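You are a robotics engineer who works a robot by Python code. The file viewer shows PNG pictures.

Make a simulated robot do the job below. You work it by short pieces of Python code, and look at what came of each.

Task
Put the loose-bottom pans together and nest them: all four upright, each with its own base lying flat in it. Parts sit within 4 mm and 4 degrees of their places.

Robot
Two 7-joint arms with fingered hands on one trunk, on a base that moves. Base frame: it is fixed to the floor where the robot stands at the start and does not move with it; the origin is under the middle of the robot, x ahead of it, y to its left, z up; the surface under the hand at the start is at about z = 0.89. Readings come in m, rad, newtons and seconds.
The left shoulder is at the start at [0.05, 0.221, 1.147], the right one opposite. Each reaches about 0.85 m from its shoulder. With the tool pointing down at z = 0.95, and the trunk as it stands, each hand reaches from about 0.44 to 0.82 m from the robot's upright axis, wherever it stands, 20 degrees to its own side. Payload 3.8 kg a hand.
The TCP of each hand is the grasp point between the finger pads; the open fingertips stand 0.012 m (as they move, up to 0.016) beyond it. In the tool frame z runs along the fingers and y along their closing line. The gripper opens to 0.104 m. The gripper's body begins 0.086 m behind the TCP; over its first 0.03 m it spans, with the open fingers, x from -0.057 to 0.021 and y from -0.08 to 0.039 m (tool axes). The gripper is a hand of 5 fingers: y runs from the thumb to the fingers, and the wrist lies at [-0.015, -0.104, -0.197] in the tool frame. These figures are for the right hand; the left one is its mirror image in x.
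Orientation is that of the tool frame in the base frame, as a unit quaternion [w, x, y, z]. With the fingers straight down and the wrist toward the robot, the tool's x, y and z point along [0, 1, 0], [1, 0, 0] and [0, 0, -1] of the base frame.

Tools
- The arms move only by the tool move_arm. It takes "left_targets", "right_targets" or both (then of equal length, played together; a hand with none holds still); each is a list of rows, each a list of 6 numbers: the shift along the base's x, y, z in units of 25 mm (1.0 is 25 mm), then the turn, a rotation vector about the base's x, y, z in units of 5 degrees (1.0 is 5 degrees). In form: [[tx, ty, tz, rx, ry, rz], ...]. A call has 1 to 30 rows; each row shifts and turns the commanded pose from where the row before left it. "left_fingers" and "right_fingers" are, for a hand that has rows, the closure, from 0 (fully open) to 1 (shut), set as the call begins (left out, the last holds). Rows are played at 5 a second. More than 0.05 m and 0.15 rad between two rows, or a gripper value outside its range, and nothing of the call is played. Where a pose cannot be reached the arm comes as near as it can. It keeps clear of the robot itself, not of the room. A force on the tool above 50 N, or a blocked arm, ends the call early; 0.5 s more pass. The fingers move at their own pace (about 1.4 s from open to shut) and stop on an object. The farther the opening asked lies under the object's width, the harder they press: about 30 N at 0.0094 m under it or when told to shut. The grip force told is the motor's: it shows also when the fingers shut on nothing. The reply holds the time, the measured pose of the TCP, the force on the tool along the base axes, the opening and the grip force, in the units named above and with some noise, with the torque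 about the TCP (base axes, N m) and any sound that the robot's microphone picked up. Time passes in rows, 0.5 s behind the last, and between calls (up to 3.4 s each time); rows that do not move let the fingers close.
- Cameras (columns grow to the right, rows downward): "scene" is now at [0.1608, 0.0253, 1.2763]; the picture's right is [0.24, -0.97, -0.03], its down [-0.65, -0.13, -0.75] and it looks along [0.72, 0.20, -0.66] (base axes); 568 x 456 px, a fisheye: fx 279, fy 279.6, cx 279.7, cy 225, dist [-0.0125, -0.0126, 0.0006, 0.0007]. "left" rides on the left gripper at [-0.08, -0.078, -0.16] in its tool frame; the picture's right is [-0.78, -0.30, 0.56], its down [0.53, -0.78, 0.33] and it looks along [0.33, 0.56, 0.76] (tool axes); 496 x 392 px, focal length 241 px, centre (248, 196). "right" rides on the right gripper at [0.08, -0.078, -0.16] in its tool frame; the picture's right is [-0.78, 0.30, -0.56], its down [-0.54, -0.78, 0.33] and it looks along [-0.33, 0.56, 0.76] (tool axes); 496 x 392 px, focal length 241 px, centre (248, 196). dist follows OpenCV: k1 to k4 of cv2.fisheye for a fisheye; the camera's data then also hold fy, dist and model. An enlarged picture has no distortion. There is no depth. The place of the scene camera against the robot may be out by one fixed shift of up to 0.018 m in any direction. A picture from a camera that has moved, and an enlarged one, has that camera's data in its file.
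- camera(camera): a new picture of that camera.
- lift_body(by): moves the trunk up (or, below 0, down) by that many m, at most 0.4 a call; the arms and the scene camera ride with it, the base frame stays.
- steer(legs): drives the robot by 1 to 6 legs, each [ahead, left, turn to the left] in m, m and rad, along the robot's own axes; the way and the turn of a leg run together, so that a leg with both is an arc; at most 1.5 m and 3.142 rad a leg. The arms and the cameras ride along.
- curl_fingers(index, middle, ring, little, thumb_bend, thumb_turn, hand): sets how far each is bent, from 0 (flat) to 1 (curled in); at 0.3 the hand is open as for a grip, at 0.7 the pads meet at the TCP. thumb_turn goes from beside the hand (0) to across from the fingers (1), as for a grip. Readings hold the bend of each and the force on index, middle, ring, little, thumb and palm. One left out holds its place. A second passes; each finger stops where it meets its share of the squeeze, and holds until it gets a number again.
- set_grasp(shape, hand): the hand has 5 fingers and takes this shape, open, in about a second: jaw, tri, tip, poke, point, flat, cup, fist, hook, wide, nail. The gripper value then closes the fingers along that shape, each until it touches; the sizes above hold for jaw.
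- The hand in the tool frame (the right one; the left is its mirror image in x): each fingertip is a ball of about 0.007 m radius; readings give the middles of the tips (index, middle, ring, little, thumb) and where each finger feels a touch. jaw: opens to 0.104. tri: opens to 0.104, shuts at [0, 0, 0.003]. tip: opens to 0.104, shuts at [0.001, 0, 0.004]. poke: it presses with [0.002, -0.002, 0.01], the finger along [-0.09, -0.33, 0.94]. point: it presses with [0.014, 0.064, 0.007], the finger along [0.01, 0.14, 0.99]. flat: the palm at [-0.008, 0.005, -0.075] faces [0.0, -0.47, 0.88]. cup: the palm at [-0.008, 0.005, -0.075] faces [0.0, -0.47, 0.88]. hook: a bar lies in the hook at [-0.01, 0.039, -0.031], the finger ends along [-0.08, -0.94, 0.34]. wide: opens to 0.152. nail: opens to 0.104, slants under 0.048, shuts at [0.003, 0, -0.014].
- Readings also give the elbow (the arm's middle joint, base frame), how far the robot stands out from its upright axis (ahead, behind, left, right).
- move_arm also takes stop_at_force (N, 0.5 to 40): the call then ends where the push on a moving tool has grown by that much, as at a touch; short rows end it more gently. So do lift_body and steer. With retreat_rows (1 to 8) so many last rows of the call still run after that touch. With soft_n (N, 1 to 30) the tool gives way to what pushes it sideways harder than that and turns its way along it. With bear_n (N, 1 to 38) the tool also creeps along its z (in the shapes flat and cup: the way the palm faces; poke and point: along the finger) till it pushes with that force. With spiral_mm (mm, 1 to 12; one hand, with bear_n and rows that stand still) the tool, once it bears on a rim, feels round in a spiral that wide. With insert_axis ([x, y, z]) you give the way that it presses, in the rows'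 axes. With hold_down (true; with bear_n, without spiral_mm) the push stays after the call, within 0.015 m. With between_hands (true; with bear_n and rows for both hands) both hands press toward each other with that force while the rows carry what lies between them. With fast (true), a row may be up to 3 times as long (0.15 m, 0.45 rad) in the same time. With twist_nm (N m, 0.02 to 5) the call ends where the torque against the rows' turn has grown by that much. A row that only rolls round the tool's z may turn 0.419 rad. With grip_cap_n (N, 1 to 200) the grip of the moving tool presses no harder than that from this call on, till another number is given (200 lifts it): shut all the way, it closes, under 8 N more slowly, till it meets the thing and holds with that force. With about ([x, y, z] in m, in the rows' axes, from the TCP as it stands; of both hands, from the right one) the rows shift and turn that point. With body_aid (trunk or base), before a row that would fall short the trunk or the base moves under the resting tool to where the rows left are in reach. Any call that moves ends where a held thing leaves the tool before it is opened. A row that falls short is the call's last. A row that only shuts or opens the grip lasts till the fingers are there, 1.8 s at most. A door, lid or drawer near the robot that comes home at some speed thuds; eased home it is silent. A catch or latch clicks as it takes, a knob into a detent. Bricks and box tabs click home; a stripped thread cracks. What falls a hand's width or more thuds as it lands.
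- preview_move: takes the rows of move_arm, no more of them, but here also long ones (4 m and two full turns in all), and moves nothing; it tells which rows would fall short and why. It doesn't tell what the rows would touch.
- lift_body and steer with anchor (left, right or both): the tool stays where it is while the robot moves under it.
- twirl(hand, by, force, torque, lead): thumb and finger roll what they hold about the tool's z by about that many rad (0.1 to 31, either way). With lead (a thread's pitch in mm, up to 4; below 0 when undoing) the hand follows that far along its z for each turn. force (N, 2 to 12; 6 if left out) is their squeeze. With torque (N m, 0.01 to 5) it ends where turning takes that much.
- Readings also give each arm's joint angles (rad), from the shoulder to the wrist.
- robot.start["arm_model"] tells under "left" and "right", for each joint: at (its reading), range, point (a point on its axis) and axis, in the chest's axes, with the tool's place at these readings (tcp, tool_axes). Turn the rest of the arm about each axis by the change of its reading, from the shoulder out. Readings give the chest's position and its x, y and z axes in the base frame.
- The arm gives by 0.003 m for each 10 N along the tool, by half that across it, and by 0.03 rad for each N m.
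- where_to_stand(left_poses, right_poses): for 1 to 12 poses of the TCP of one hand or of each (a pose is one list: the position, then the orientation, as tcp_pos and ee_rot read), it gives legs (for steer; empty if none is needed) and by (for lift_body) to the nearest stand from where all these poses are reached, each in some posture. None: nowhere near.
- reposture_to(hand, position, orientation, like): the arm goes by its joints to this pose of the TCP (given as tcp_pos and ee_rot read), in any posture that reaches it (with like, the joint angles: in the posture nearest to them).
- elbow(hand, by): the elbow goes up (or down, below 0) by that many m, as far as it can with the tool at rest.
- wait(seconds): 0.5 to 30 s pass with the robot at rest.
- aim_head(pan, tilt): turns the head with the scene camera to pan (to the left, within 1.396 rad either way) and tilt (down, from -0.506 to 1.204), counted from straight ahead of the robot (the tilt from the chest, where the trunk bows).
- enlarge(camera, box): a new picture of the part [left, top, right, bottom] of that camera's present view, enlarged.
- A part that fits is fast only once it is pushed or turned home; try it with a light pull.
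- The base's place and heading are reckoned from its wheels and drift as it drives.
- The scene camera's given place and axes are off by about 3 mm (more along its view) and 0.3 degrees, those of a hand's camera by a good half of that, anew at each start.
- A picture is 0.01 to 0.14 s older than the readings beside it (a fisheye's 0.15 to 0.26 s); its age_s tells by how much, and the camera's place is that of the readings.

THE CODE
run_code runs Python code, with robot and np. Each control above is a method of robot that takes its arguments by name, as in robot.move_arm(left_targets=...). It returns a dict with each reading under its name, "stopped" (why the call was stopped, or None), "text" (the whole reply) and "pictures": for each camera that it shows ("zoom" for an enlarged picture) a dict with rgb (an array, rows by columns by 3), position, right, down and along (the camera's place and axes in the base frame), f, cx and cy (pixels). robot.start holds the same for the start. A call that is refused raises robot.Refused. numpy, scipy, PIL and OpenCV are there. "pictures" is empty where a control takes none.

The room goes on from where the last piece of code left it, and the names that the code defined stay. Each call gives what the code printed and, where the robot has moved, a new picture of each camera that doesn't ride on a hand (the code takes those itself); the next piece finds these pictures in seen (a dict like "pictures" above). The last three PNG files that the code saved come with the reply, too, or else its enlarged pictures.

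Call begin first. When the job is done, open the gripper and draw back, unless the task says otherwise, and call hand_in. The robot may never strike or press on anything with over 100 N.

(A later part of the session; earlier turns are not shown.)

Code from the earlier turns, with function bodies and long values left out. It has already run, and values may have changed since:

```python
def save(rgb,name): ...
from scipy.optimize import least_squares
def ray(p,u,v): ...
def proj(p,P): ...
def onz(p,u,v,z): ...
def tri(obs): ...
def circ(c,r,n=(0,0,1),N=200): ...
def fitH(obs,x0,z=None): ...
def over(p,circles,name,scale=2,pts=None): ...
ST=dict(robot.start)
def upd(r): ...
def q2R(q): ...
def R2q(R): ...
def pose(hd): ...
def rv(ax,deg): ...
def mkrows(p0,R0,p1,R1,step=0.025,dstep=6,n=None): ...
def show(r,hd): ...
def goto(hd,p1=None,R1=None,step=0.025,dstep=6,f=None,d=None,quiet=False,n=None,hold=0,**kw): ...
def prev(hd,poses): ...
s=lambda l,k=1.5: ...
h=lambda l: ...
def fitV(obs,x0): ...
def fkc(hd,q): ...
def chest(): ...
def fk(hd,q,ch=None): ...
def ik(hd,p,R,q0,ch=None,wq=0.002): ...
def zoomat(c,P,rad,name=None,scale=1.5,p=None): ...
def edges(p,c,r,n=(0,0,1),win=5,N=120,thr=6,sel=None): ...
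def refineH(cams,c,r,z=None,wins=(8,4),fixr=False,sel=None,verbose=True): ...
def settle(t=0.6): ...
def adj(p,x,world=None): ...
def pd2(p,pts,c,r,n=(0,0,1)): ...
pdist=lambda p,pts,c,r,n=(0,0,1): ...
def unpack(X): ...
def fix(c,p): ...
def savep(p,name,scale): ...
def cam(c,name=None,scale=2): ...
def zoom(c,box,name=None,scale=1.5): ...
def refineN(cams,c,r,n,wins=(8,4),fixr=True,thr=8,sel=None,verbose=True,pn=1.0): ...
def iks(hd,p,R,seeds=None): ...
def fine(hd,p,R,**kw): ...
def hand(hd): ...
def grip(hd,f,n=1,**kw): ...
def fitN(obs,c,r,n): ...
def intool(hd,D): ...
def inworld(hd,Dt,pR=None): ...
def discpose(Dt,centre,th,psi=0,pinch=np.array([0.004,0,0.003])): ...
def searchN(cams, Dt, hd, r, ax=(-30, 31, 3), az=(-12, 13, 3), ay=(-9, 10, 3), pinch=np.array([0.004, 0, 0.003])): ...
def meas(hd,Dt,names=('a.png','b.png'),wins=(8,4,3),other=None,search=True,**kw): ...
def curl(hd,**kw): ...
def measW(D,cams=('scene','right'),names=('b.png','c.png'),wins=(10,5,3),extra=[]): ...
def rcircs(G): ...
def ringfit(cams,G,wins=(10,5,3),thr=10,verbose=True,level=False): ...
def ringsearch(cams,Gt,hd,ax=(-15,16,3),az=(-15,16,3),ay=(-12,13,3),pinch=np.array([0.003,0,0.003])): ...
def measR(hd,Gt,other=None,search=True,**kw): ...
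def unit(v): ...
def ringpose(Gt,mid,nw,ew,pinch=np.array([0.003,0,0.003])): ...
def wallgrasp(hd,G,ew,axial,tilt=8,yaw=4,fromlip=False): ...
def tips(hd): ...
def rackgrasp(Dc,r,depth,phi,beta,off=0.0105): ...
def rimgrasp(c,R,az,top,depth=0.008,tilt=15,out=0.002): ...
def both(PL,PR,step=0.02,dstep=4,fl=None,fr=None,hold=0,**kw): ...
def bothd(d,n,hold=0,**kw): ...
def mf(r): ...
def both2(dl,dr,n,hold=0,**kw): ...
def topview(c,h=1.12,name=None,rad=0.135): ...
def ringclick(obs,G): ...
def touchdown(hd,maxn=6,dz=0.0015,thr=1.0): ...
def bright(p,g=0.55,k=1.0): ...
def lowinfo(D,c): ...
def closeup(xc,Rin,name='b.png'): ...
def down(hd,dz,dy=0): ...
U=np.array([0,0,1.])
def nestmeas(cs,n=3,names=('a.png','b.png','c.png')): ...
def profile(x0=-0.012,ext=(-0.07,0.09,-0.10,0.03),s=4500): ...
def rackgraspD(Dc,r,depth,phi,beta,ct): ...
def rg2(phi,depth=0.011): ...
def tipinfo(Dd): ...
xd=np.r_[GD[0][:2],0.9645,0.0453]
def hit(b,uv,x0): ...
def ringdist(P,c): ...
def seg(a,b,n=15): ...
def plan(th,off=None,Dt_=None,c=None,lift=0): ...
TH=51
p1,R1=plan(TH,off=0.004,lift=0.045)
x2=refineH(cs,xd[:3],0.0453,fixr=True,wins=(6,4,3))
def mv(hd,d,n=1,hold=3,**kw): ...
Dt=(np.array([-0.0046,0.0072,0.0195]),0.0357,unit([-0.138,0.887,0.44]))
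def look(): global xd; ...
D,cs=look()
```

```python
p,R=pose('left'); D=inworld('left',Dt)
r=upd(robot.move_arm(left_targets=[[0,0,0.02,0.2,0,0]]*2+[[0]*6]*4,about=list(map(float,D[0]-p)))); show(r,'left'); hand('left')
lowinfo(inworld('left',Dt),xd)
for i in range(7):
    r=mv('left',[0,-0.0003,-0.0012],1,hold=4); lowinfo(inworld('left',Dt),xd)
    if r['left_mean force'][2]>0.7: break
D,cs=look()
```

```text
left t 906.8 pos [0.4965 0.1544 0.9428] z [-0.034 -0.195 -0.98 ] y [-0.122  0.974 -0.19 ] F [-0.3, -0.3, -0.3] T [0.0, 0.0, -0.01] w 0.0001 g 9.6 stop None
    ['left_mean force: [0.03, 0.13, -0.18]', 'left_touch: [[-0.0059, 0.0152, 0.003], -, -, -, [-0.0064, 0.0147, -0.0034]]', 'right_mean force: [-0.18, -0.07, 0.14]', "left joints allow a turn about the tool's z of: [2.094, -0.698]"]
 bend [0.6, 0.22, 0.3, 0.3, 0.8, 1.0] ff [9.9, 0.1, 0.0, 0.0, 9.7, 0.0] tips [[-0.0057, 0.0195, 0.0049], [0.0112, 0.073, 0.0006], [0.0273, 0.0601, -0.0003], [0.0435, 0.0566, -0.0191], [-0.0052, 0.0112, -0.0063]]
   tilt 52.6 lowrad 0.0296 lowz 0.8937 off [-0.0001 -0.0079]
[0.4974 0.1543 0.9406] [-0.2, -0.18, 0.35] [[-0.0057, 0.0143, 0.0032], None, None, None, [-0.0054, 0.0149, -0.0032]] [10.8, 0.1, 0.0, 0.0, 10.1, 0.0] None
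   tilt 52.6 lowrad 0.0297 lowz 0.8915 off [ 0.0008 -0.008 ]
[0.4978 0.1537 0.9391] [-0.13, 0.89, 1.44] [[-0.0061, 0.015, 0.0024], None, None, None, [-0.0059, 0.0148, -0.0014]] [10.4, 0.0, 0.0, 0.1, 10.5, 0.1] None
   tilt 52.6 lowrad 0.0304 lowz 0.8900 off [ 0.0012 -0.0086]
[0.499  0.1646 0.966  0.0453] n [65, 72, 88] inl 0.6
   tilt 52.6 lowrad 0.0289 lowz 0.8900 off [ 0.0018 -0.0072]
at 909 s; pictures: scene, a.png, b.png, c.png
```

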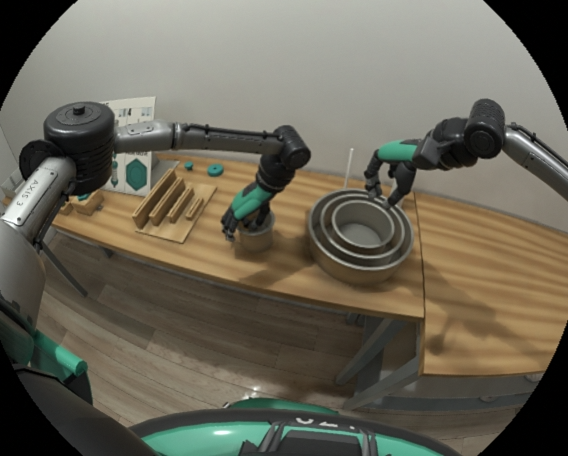

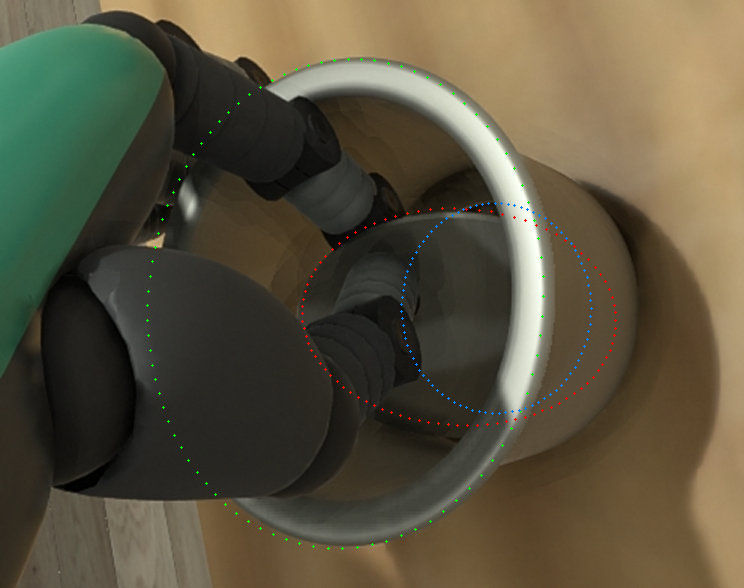

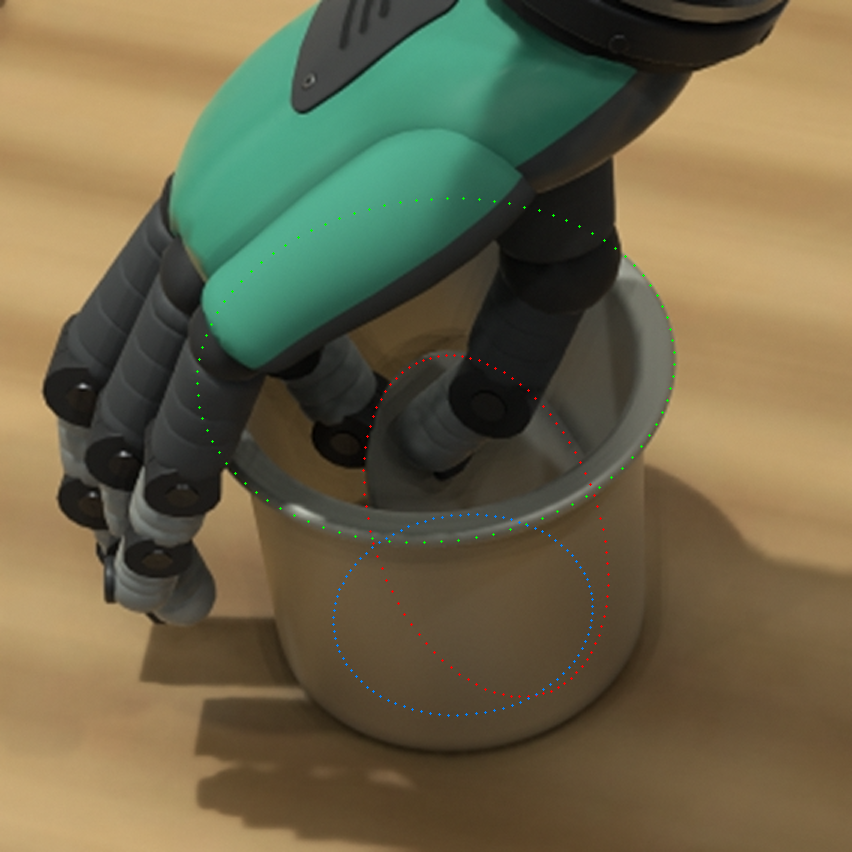

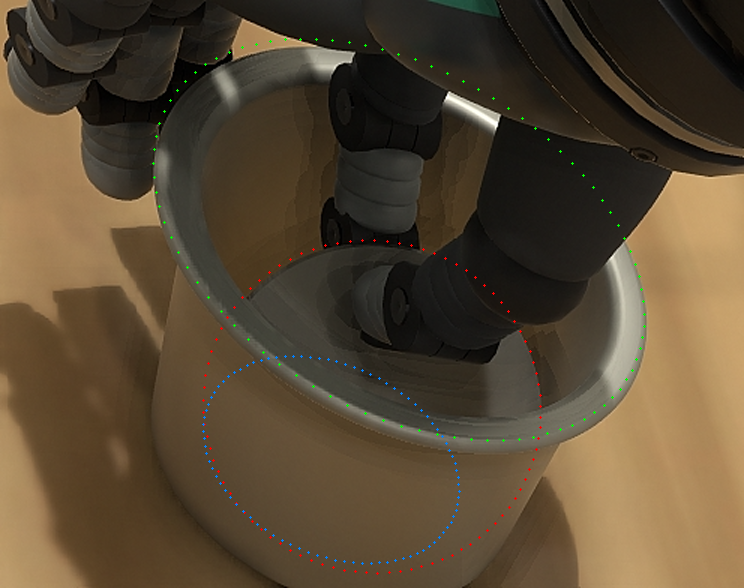

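```python
curl('left',index=0.60)
curl('left',thumb_bend=0.745)
settle(0.6)
cs=[zoomat('left',xd[:3]-U*0.02,0.06),zoomat('scene',xd[:3]-U*0.02,0.07),zoomat('right',xd[:3]-U*0.02,0.06)]
for cc,nm in zip(cs,['a.png','b.png','c.png']): over(bright(cc),[D,(xd[:3],xd[3])],nm,1.5)
```

```text
left t 910.3 pos [0.4975 0.1541 0.9396] z [-0.034 -0.195 -0.98 ] y [-0.122  0.974 -0.19 ] F [0.6, 0.3, -0.3] T [0.04, -0.04, -0.02] w 0.0063 g 0.8 stop None
    ['left_mean force: [0.06, 0.13, 0.87]', 'left_touch: [[-0.0069, 0.0143, 0.0014], -, -, -, -]', 'right_mean force: [0.09, 0.17, -0.04]']
 bend [0.6, 0.22, 0.3, 0.3, 0.77, 0.87] ff [1.5, 0.0, 0.1, 0.1, 0.2, 0.0] tips [[-0.0068, 0.0193, 0.0035], [0.0112, 0.073, 0.0006], [0.0273, 0.0601, -0.0003], [0.0435, 0.0566, -0.0191], [-0.0196, 0.0097, -0.0088]]
left t 911.8 pos [0.4979 0.1536 0.9395] z [-0.034 -0.195 -0.98 ] y [-0.12   0.974 -0.19 ] F [0.8, -0.5, 1.6] T [0.05, -0.08, -0.04] w 0.0199 g 6.3 stop None
    ['left_mean force: [-0.28, 0.29, 1.02]', 'left_touch: [[-0.0084, 0.043, -0.0339], -, -, -, [-0.0316, -0.0282, -0.0206]]', 'right_mean force: [-0.22, -0.07, 0.16]']
 bend [0.62, 0.22, 0.3, 0.32, 0.83, 0.79] ff [6.9, 0.1, 0.2, 0.0, 5.4, 0.0] tips [[-0.0066, 0.0172, 0.0031], [0.0112, 0.073, 0.0006], [0.0273, 0.0601, -0.0003], [0.0428, 0.0548, -0.0173], [-0.0325, -0.0026, -0.0071]]
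at 912 s; pictures: scene, a.png, b.png, c.png
```

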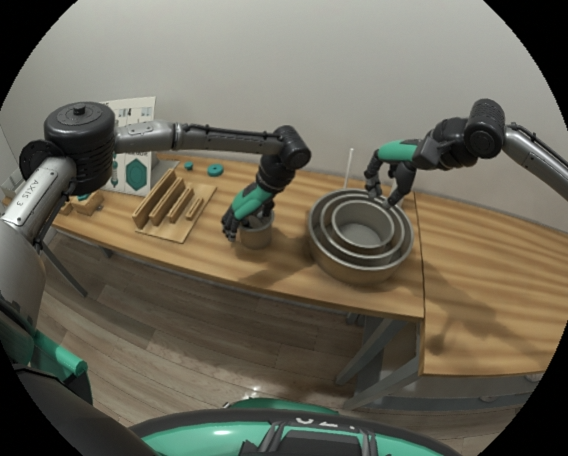

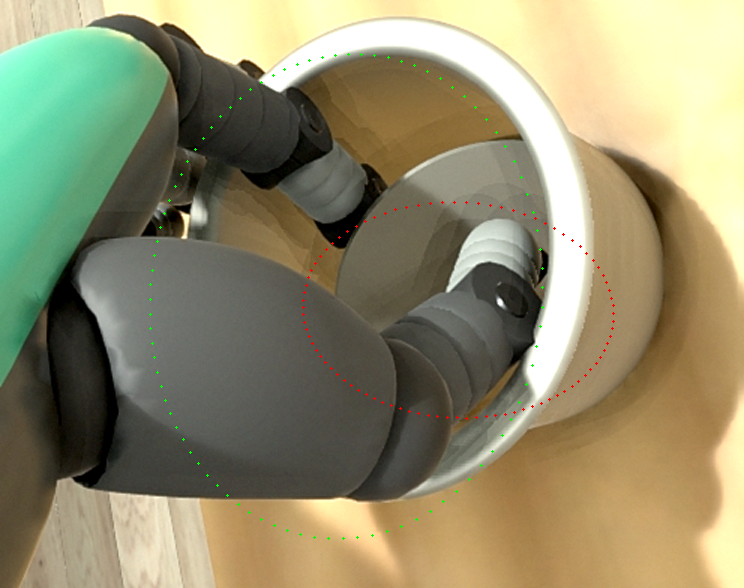

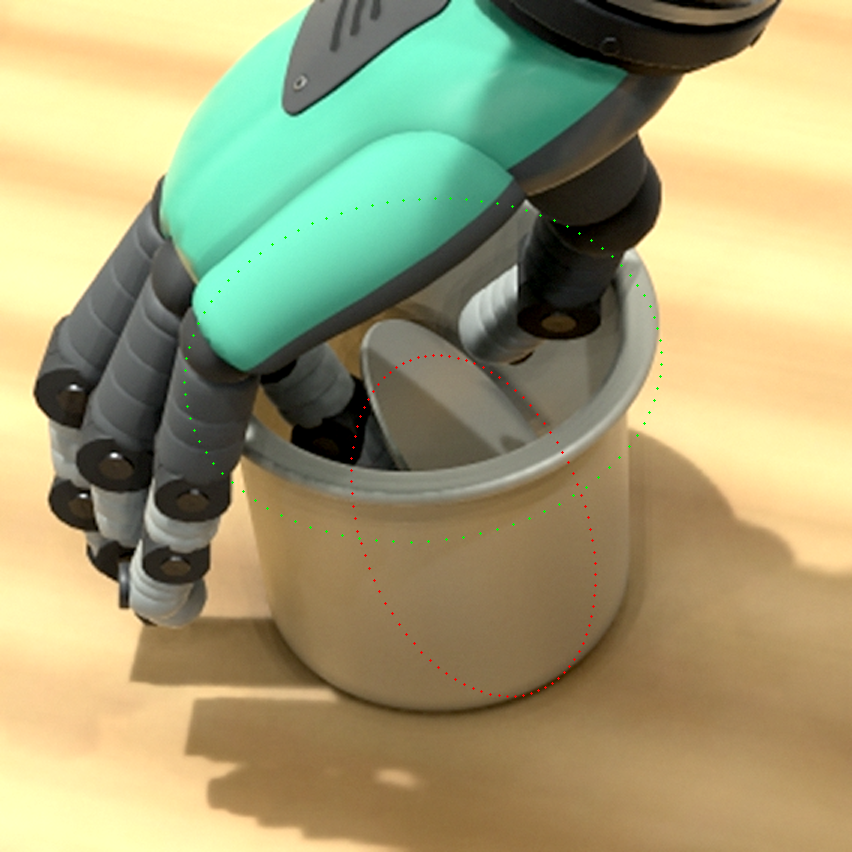

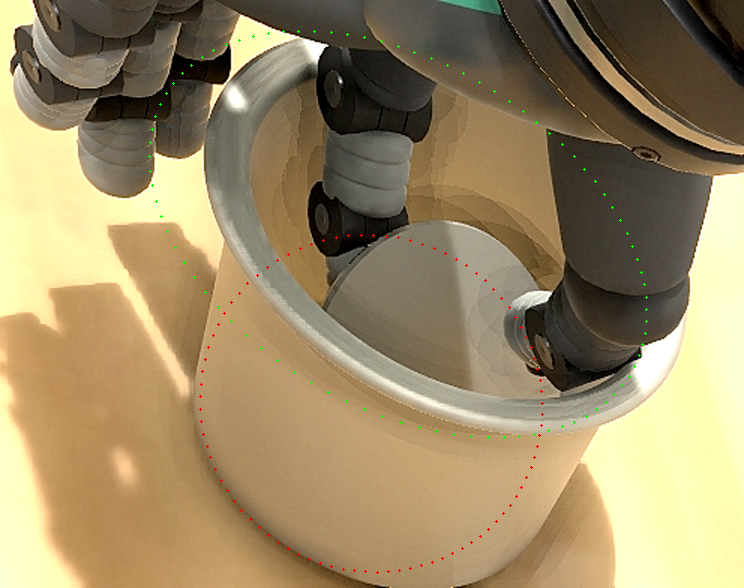

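```python
xd=refineH(cs,np.array([0.510,0.168,0.9645]),0.0453,fixr=True,wins=(14,8,4,3))
best=[]
for az in (15,25,35,45):
  for th in (52,58,64):
    t=np.radians(th); dv=rv('z',az)@[0,-1,0]; dv=rv('z',-2*az)@dv
    n=np.r_[-dv[:2]*np.sin(t),-np.cos(t)]; c=np.r_[xd[:2]+dv[:2]*0.004,0.891+0.0357*np.sin(t)]
    try:
        Dn=refineN(cs,c,0.0357,n,wins=(14,8,4),fixr=True); lowinfo(Dn,xd)
    except Exception as e: print(e)
```

```text
[0.5092 0.1677 0.9644 0.0453] n [79, 87, 84] inl 0.65
[0.5121 0.1613 0.9199 0.0357] [ 0.216   0.7805 -0.5866] n [21, 28, 38] inl 0.42
   tilt 54.1 lowrad 0.0267 lowz 0.8910 off [ 0.003  -0.0064]
[0.5047 0.1671 0.9146 0.0357] [ 0.129   0.8771 -0.4627] n [24, 29, 29] inl 0.42
   tilt 62.4 lowrad 0.0183 lowz 0.8829 off [-0.0044 -0.0006]
[0.5029 0.1651 0.9123 0.0357] [ 0.2281  0.8272 -0.5136] n [22, 33, 28] inl 0.42
   tilt 59.1 lowrad 0.0231 lowz 0.8817 off [-0.0062 -0.0026]
[0.5107 0.1604 0.921  0.0357] [ 0.2772  0.7674 -0.5781] n [21, 26, 36] inl 0.44
   tilt 54.7 lowrad 0.0273 lowz 0.8919 off [ 0.0016 -0.0073]
[0.5057 0.1675 0.9203 0.0357] [ 0.3832  0.6865 -0.618 ] n [23, 26, 35] inl 0.36
   tilt 51.8 lowrad 0.0241 lowz 0.8922 off [-0.0035 -0.0001]
[0.5012 0.1667 0.9146 0.0357] [ 0.3127  0.8577 -0.4081] n [27, 32, 22] inl 0.32
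   tilt 65.9 lowrad 0.0195 lowz 0.8820 off [-0.008  -0.0009]
[0.5041 0.1652 0.9238 0.0357] [ 0.4938  0.598  -0.6313] n [28, 25, 33] inl 0.4
   tilt 50.9 lowrad 0.0278 lowz 0.8961 off [-0.0051 -0.0025]
[0.5035 0.1695 0.9231 0.0357] [ 0.5362  0.6398 -0.5506] n [40, 32, 34] inl 0.34
   tilt 56.6 lowrad 0.0226 lowz 0.8933 off [-0.0057  0.0018]
[0.5032 0.1679 0.9245 0.0357] [ 0.5523  0.595  -0.5839] n [34, 32, 33] inl 0.3
   tilt 54.3 lowrad 0.0251 lowz 0.8955 off [-0.0059  0.0002]
[0.5029 0.168  0.9251 0.0357] [ 0.5749  0.5974 -0.5591] n [33, 33, 33] inl 0.33
   tilt 56.0 lowrad 0.0245 lowz 0.8955 off [-0.0062  0.0003]
[0.5039 0.166  0.9236 0.0357] [ 0.5115  0.6005 -0.6146] n [27, 28, 36] inl 0.34
   tilt 52.1 lowrad 0.0268 lowz 0.8954 off [-0.0052 -0.0017]
[0.5015 0.168  0.9279 0.0357] [ 0.6276  0.5363 -0.5644] n [39, 33, 29] inl 0.46
   tilt 55.6 lowrad 0.0263 lowz 0.8984 off [-0.0076  0.0003]
at 912 s; pictures: none, as the robot has not moved
```

```python
def clickfit(cs,pts,D0,s=1.5):
    c,r,n0=D0; n0=unit(n0); a=unit(np.cross(n0,[0.3,0.5,0.8])); b=np.cross(n0,a)
    GG=lambda x:(x[:3],r,unit(n0+a*x[3]*10+b*x[4]*10))
    f=lambda x:np.concatenate([pdist(p,np.array(e,float)/s-0.5,*GG(x))/p['f']*300 for p,e in zip(cs,pts) if len(e)])
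    s_=least_squares(f,np.r_[c,0,0],x_scale=0.001,loss='soft_l1'); print(s_.fun.round(1)); return GG(s_.x)
pts=[[(337,285),(385,187),(420,160),(470,144),(515,141)],[(363,350),(378,322),(400,320),(440,340),(480,375),(530,432),(372,400),(400,467)],[(328,308),(350,270),(400,232),(445,221),(490,235),(525,265),(545,290)]]
for n0 in ([-0.4,0.7,-0.58],[0.4,0.7,-0.58]):
    Dn=clickfit(cs,pts,(np.array([0.51,0.163,0.92]),0.0357,np.array(n0))); print(Dn); lowinfo(Dn,xd)
    if n0[0]<0: Dk=Dn
Dk=refineN(cs,*Dk,wins=(4,3),fixr=True); lowinfo(Dk,xd)
for cc,nm in zip(cs,['a.png','b.png','c.png']): over(bright(cc),[Dk,(xd[:3],xd[3])],nm,1.5)
```

```text
[-0.2  1.2  1.4 -0.1 -0.9 -0.1  0.2  0.3  0.1 -0.2 -0.4 -0.1  0.4 -0.2 -0.2 -0.8 -0.6 -0.5 -0.2  0.6]
(array([0.514 , 0.1593, 0.9219]), 0.0357, array([-0.3746,  0.6986, -0.6096]))
   tilt 52.4 lowrad 0.0315 lowz 0.8936 off [ 0.0049 -0.0084]
[-0.2  1.2  1.4 -0.1 -0.9 -0.1  0.2  0.3  0.1 -0.2 -0.4 -0.1  0.4 -0.2 -0.2 -0.8 -0.6 -0.5 -0.2  0.6]
(array([0.514 , 0.1593, 0.9219]), 0.0357, array([-0.3746,  0.6986, -0.6096]))
   tilt 52.4 lowrad 0.0315 lowz 0.8936 off [ 0.0049 -0.0084]
[0.5137 0.1599 0.9211 0.0357] [-0.3462  0.7228 -0.5981] n [39, 48, 42] inl 0.82
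   tilt 53.3 lowrad 0.0303 lowz 0.8925 off [ 0.0045 -0.0078]
at 912 s; pictures: a.png, b.png, c.png
```

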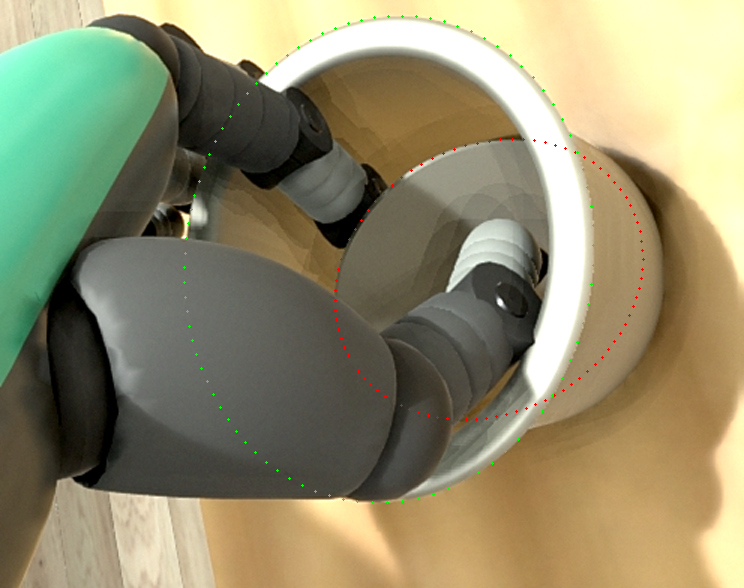

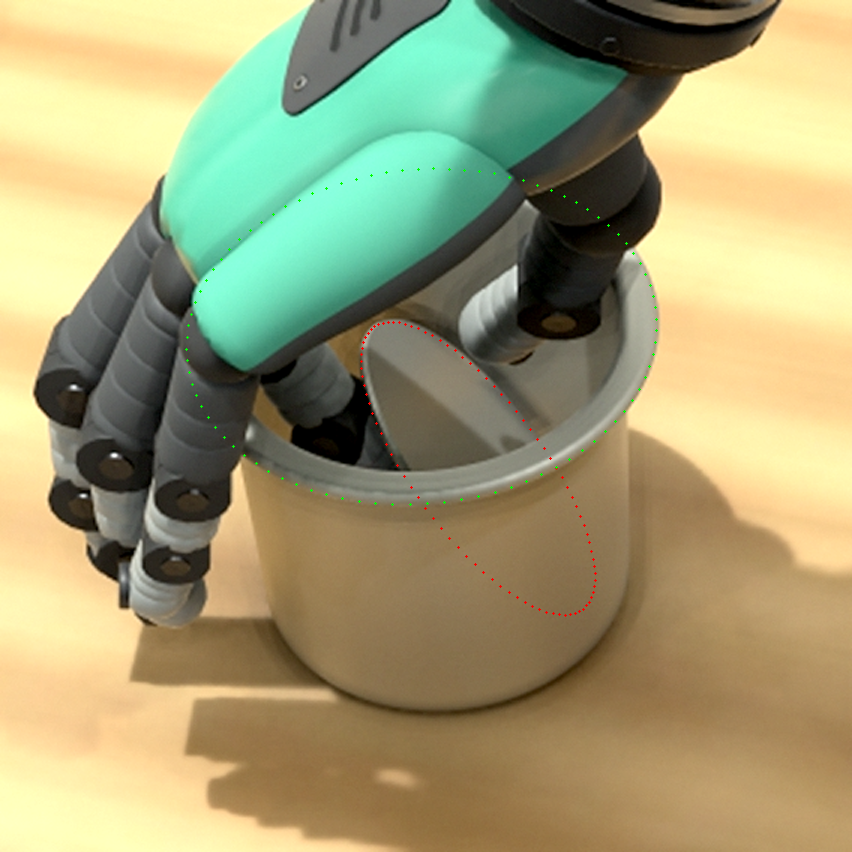

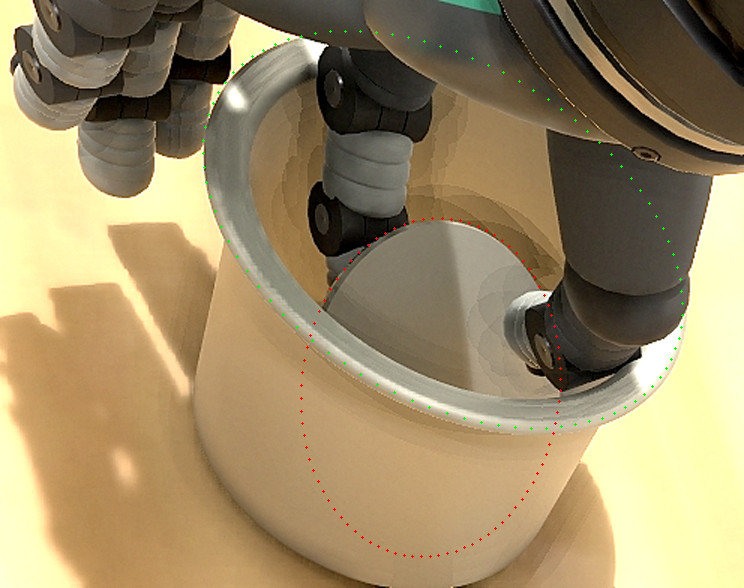

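```python
curl('left',thumb_bend=0.72,thumb_turn=1.0)
settle(1.0); hand('left')
def look2(D,wins=(6,4,3)):
    global xd
    cs=[zoomat('left',xd[:3]-U*0.02,0.06),zoomat('scene',xd[:3]-U*0.02,0.07),zoomat('right',xd[:3]-U*0.02,0.06)]
    xd=refineH(cs,xd[:3],0.0453,fixr=True,wins=(10,5,3)); D=refineN(cs,*D,wins=wins,fixr=True); lowinfo(D,xd)
    for cc,nm in zip(cs,['a.png','b.png','c.png']): over(bright(cc),[D,(xd[:3],xd[3])],nm,1.5)
    return D,cs
Dk,cs=look2(Dk)
```

```text
left t 913.6 pos [0.4981 0.1543 0.9454] z [-0.032 -0.184 -0.982] y [-0.127  0.976 -0.178] F [-1.8, 2.0, 11.1] T [0.41, -0.06, 0.03] w 0.0243 g 24.8 stop None
    ['left_mean force: [-0.33, 1.71, 6.44]', 'left_touch: [[-0.0083, 0.0278, -0.0262], -, -, -, [-0.0261, -0.0451, -0.0179]]', 'right_mean force: [0.12, 0.01, -0.09]']
 bend [0.74, 0.22, 0.3, 0.33, 0.4, 0.83] ff [25.5, 0.1, 0.1, 0.1, 24.3, 0.0] tips [[-0.0058, -0.0014, -0.0021], [0.0112, 0.073, 0.0006], [0.0273, 0.0601, -0.0003], [0.0459, 0.0522, -0.0179], [-0.0308, -0.0321, 0.0019]]
 bend [0.74, 0.22, 0.3, 0.33, 0.4, 0.83] ff [25.3, 0.1, 0.1, 0.0, 24.3, 0.0] tips [[-0.0061, -0.0006, -0.0019], [0.0112, 0.073, 0.0006], [0.0273, 0.0601, -0.0003], [0.0459, 0.0522, -0.0179], [-0.0308, -0.0321, 0.0019]]
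[0.5123 0.1756 0.9606 0.0453] n [6, 73, 32] inl 0.47
[0.5125 0.1618 0.9219 0.0357] [-0.3152  0.7527 -0.578 ] n [31, 47, 15] inl 0.53
   tilt 54.7 lowrad 0.0338 lowz 0.8928 off [ 0.0002 -0.0138]
at 915 s; pictures: scene, a.png, b.png, c.png
```

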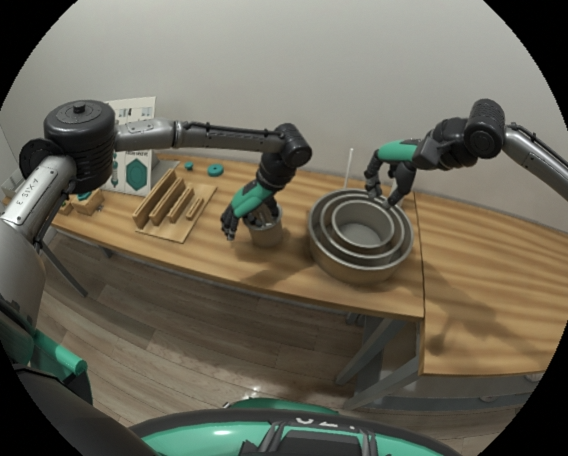

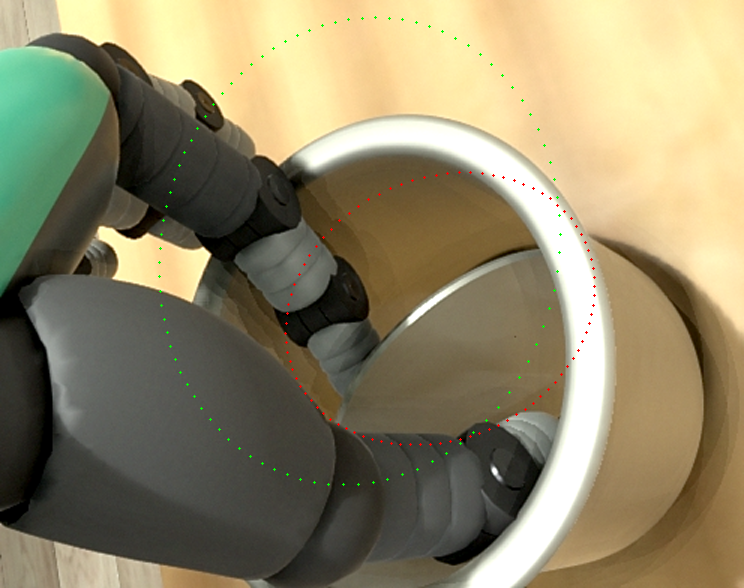

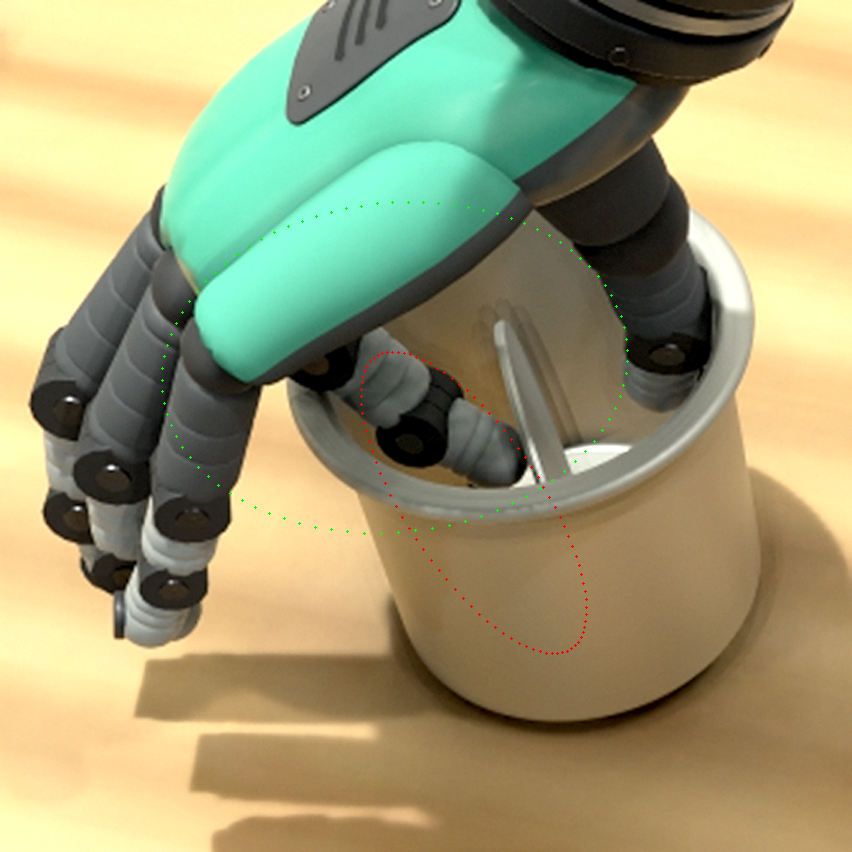

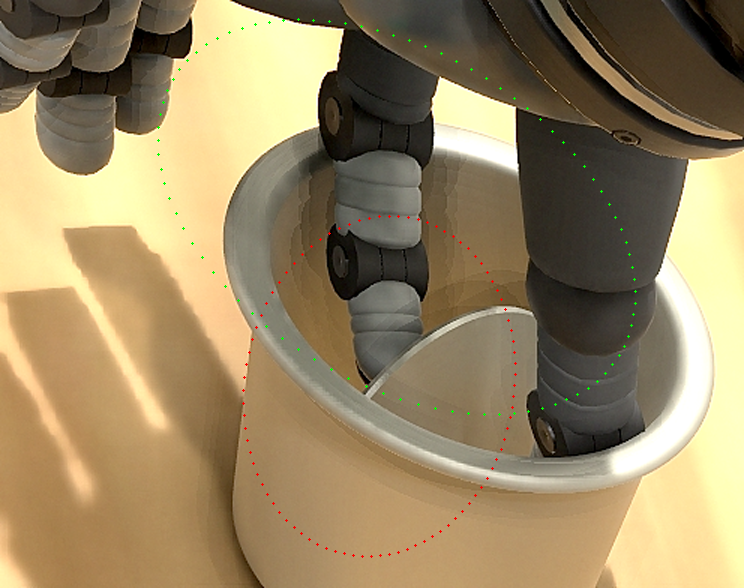

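```python
r=upd(robot.move_arm(left_targets=[[0,0,0.08,0,0,0]]*2+[[0]*6]*5,left_fingers=0.9,grip_cap_n=3)); show(r,'left'); hand('left')
cs=[zoomat('left',xd[:3]-U*0.02,0.07,'a.png'),zoomat('scene',xd[:3]-U*0.02,0.08,'b.png'),zoomat('right',xd[:3]-U*0.02,0.08,'c.png')]
```

```text
left t 916.1 pos [0.4968 0.1546 0.9433] z [-0.04  -0.194 -0.98 ] y [-0.124  0.974 -0.188] F [-0.6, -0.3, 0.3] T [0.05, 0.01, 0.0] w 0.0268 g 3.1 stop None
    ['left_mean force: [0.13, -0.5, 1.28]', 'left_touch: [[-0.0069, 0.0336, -0.0259], -, -, -, -]', 'right_mean force: [-0.03, 0.05, 0.04]', "left joints allow a turn about the tool's z of: [2.094, -0.698]"]
 bend [0.68, 0.5, 0.63, 0.64, 0.61, 1.0] ff [0.8, 0.3, 0.1, 0.1, 0.1, 0.0] tips [[-0.0061, 0.0105, 0.0042], [0.011, 0.0333, 0.0043], [0.0268, 0.016, 0.0012], [0.0426, 0.0182, -0.0117], [0.0008, -0.0165, 0.0025]]
at 918 s; pictures: scene, a.png, b.png, c.png
```

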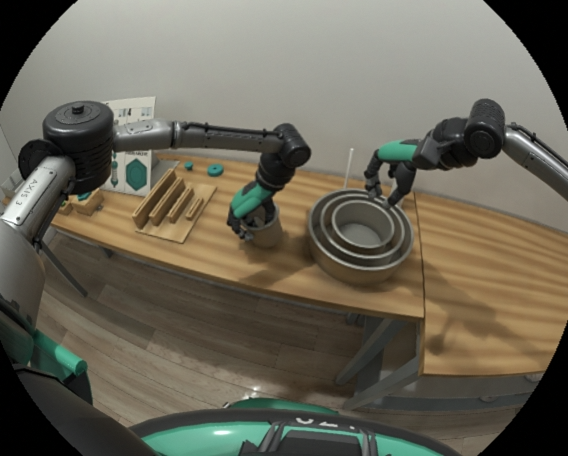

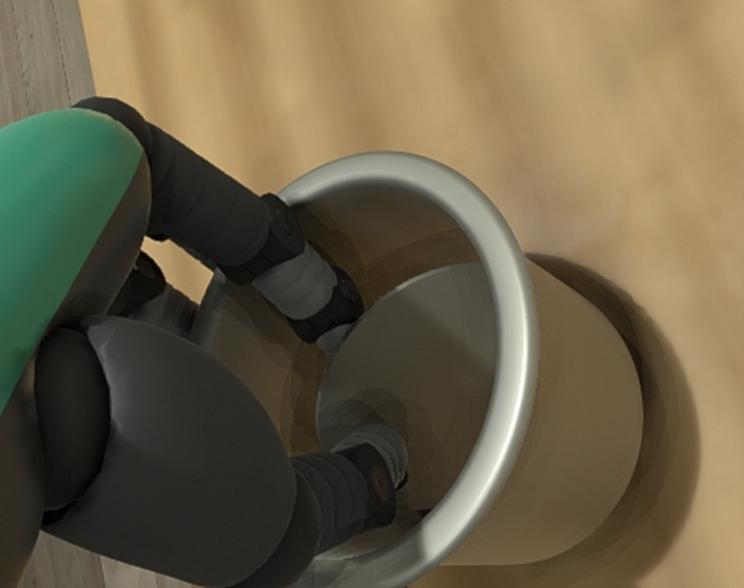

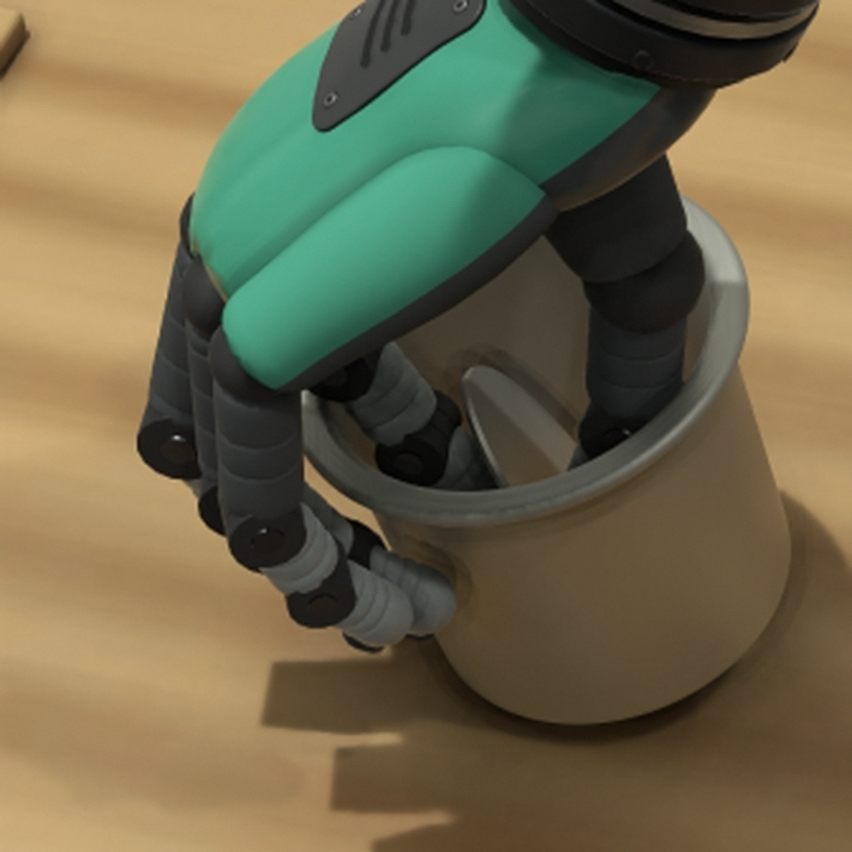

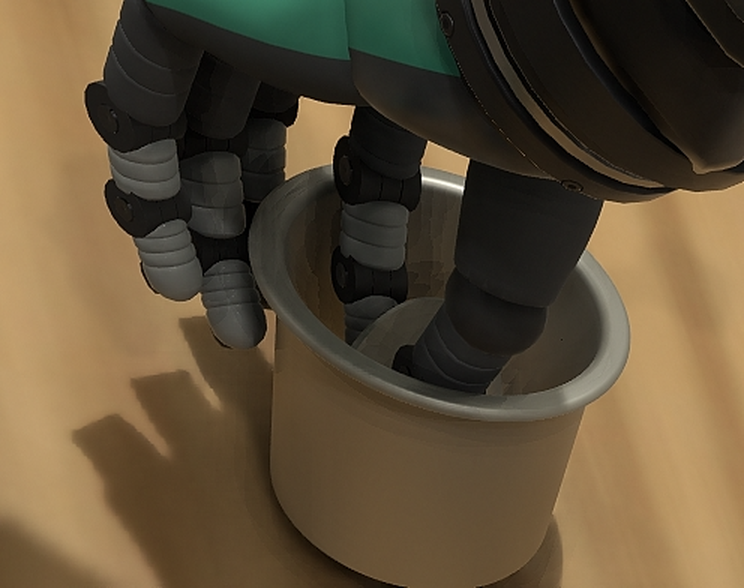

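```python
curl('left',middle=0.42,ring=0.42,little=0.42)
curl('left',middle=0.32,ring=0.32,little=0.32); settle(0.6)
cs=[zoomat('left',xd[:3]-U*0.02,0.07),zoomat('scene',xd[:3]-U*0.02,0.08),zoomat('right',xd[:3]-U*0.02,0.08)]
xd=refineH(cs,np.array([0.513,0.146,0.9645]),0.0453,fixr=True,wins=(20,12,6,3))
for cc,nm in zip(cs,['a.png','b.png','c.png']): over(bright(cc),[(xd[:3],xd[3])],nm,1.5)
```

```text
left t 921.6 pos [0.4969 0.1546 0.9433] z [-0.04  -0.194 -0.98 ] y [-0.124  0.974 -0.188] F [0.2, -0.6, -0.6] T [0.04, 0.0, -0.01] w 0.0115 g 0.3 stop None
    ['left_mean force: [-0.06, -0.43, 0.64]', 'left_touch: [[-0.0068, 0.0332, -0.0256], -, -, -, -]', 'right_mean force: [-0.04, -0.1, 0.04]']
 bend [0.68, 0.43, 0.59, 0.59, 0.61, 1.0] ff [0.6, 0.1, 0.0, 0.1, 0.0, 0.1] tips [[-0.0061, 0.0105, 0.0042], [0.0114, 0.0418, 0.0037], [0.0257, 0.0207, 0.0016], [0.0417, 0.0251, -0.0116], [0.0001, -0.0158, 0.0024]]
left t 923.0 pos [0.4969 0.1546 0.9433] z [-0.04  -0.194 -0.98 ] y [-0.124  0.974 -0.188] F [0.1, 0.3, 0.0] T [-0.02, -0.02, 0.05] w 0.0115 g 0.0 stop None
    ['left_mean force: [-0.04, -0.19, 0.46]', 'left_touch: [[-0.0069, 0.0333, -0.0254], -, -, -, -]', 'right_mean force: [0.16, 0.0, -0.06]']
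 bend [0.68, 0.34, 0.5, 0.51, 0.62, 1.0] ff [0.6, 0.1, 0.0, 0.0, 0.0, 0.0] tips [[-0.0061, 0.0105, 0.0042], [0.011, 0.0546, 0.0041], [0.0258, 0.0317, 0.0025], [0.0409, 0.0353, -0.0122], [0.0001, -0.0158, 0.0024]]
[0.5123 0.1583 0.9787 0.0453] n [31, 95, 69] inl 0.4
at 924 s; pictures: scene, a.png, b.png, c.png
```

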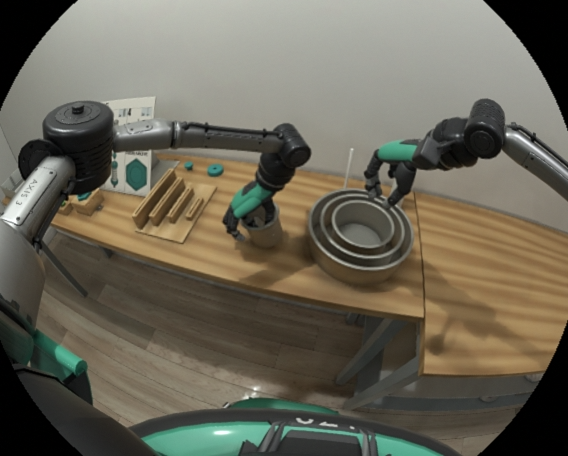

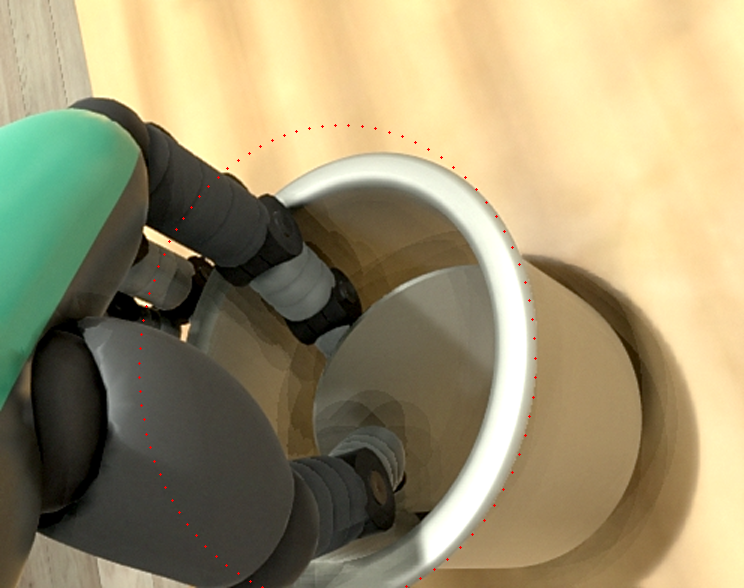

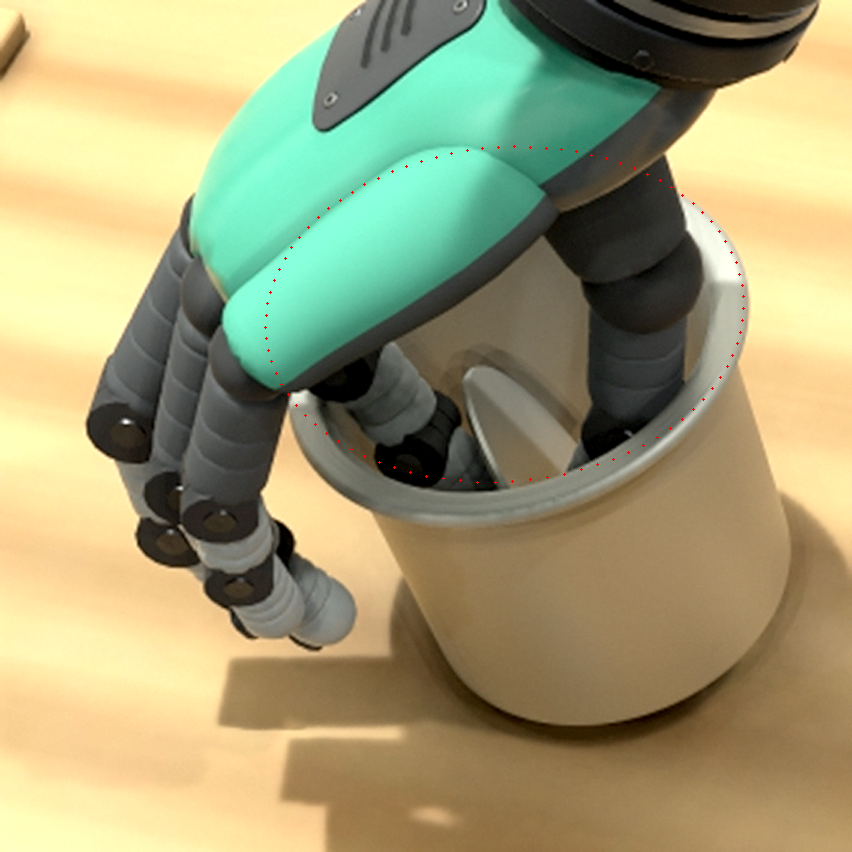

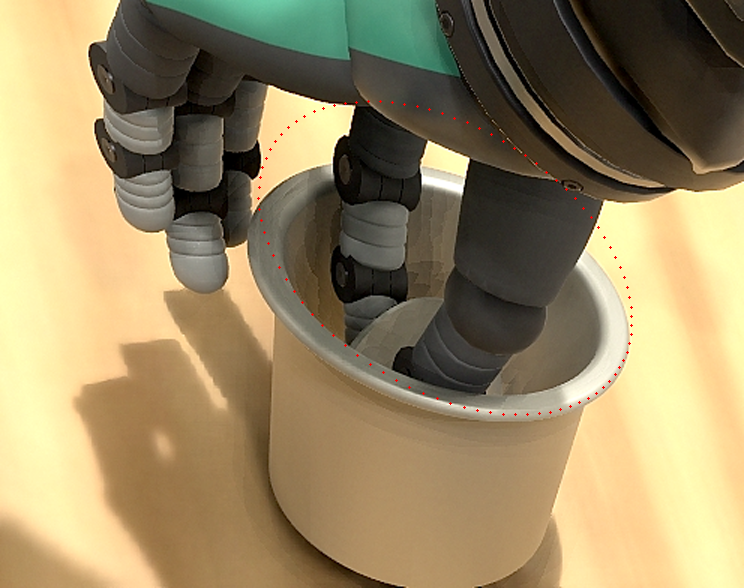

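```python
rp=[[(280,192),(330,162),(390,153),(450,170),(500,217),(530,290),(535,380),(510,480),(460,555)],[(292,420),(330,480),(400,515),(480,527),(560,510),(650,460),(720,390),(748,300),(725,228)],[(248,245),(270,190),(320,165),(460,176),(610,275),(631,335),(610,390),(550,418),(450,415),(350,385),(275,315)]]
Bd=clickfit(cs,rp,(np.array([0.513,0.150,0.966]),0.0453,unit([0,0.15,1]))); Bd=refineN(cs,*Bd,wins=(4,3),fixr=True)
pts=[[(314,420),(325,365),(360,315),(400,287),(440,270),(480,265)],[(464,385),(475,367),(510,380),(550,412),(575,440),(480,440),(503,483)],[(352,345),(380,315),(410,300),(440,297)]]
Dk=clickfit(cs,pts,(np.array([0.516,0.138,0.92]),0.0357,np.array([-0.37,0.7,-0.55])))
nb=Bd[2]*np.sign(Bd[2][2]); bot=Bd[0]-nb*0.0752; print('ring tilt',np.degrees(np.arccos(nb[2])),nb,'bottom',bot); lowinfo(Dk,bot); print(Dk, 'rel tilt',np.degrees(np.arccos(abs(Dk[2]@nb))))
for cc,nm in zip(cs,['a.png','b.png','c.png']): over(bright(cc),[Dk,Bd,(bot,0.0269,nb)],nm,1.5)
```

```text
[ 0.  -0.1  0.2 -0.3 -0.5  0.1  0.6  0.1 -0.2 -0.1  0.   0.3  0.1  0.3  0.8  0.5  0.  -0.5 -0.5 -0.8 -0.2  0.9 -0.2 -0.6 -1.1 -0.4  0.1 -1.4 -0.3]
[0.5116 0.1571 0.97   0.0453] [-0.0762  0.1896  0.9789] n [59, 84, 82] inl 0.74
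[-0.1  0.6  0.6 -0.2  0.1  0.2 -0.3 -0.   0.1  0.1 -0.1 -0.1 -0.   0.1 -0.5 -0.9 -0.6]
ring tilt 11.791916715601829 [-0.0762  0.1896  0.9789] bottom [0.5173 0.1428 0.8964]
   tilt 56.8 lowrad 0.0137 lowz 0.8923 off [-0.0035  0.0047]
(array([0.5137, 0.1475, 0.9221]), 0.0357, array([-0.4479,  0.7065, -0.5479])) rel tilt 68.3956223620841
at 924 s; pictures: a.png, b.png, c.png
```

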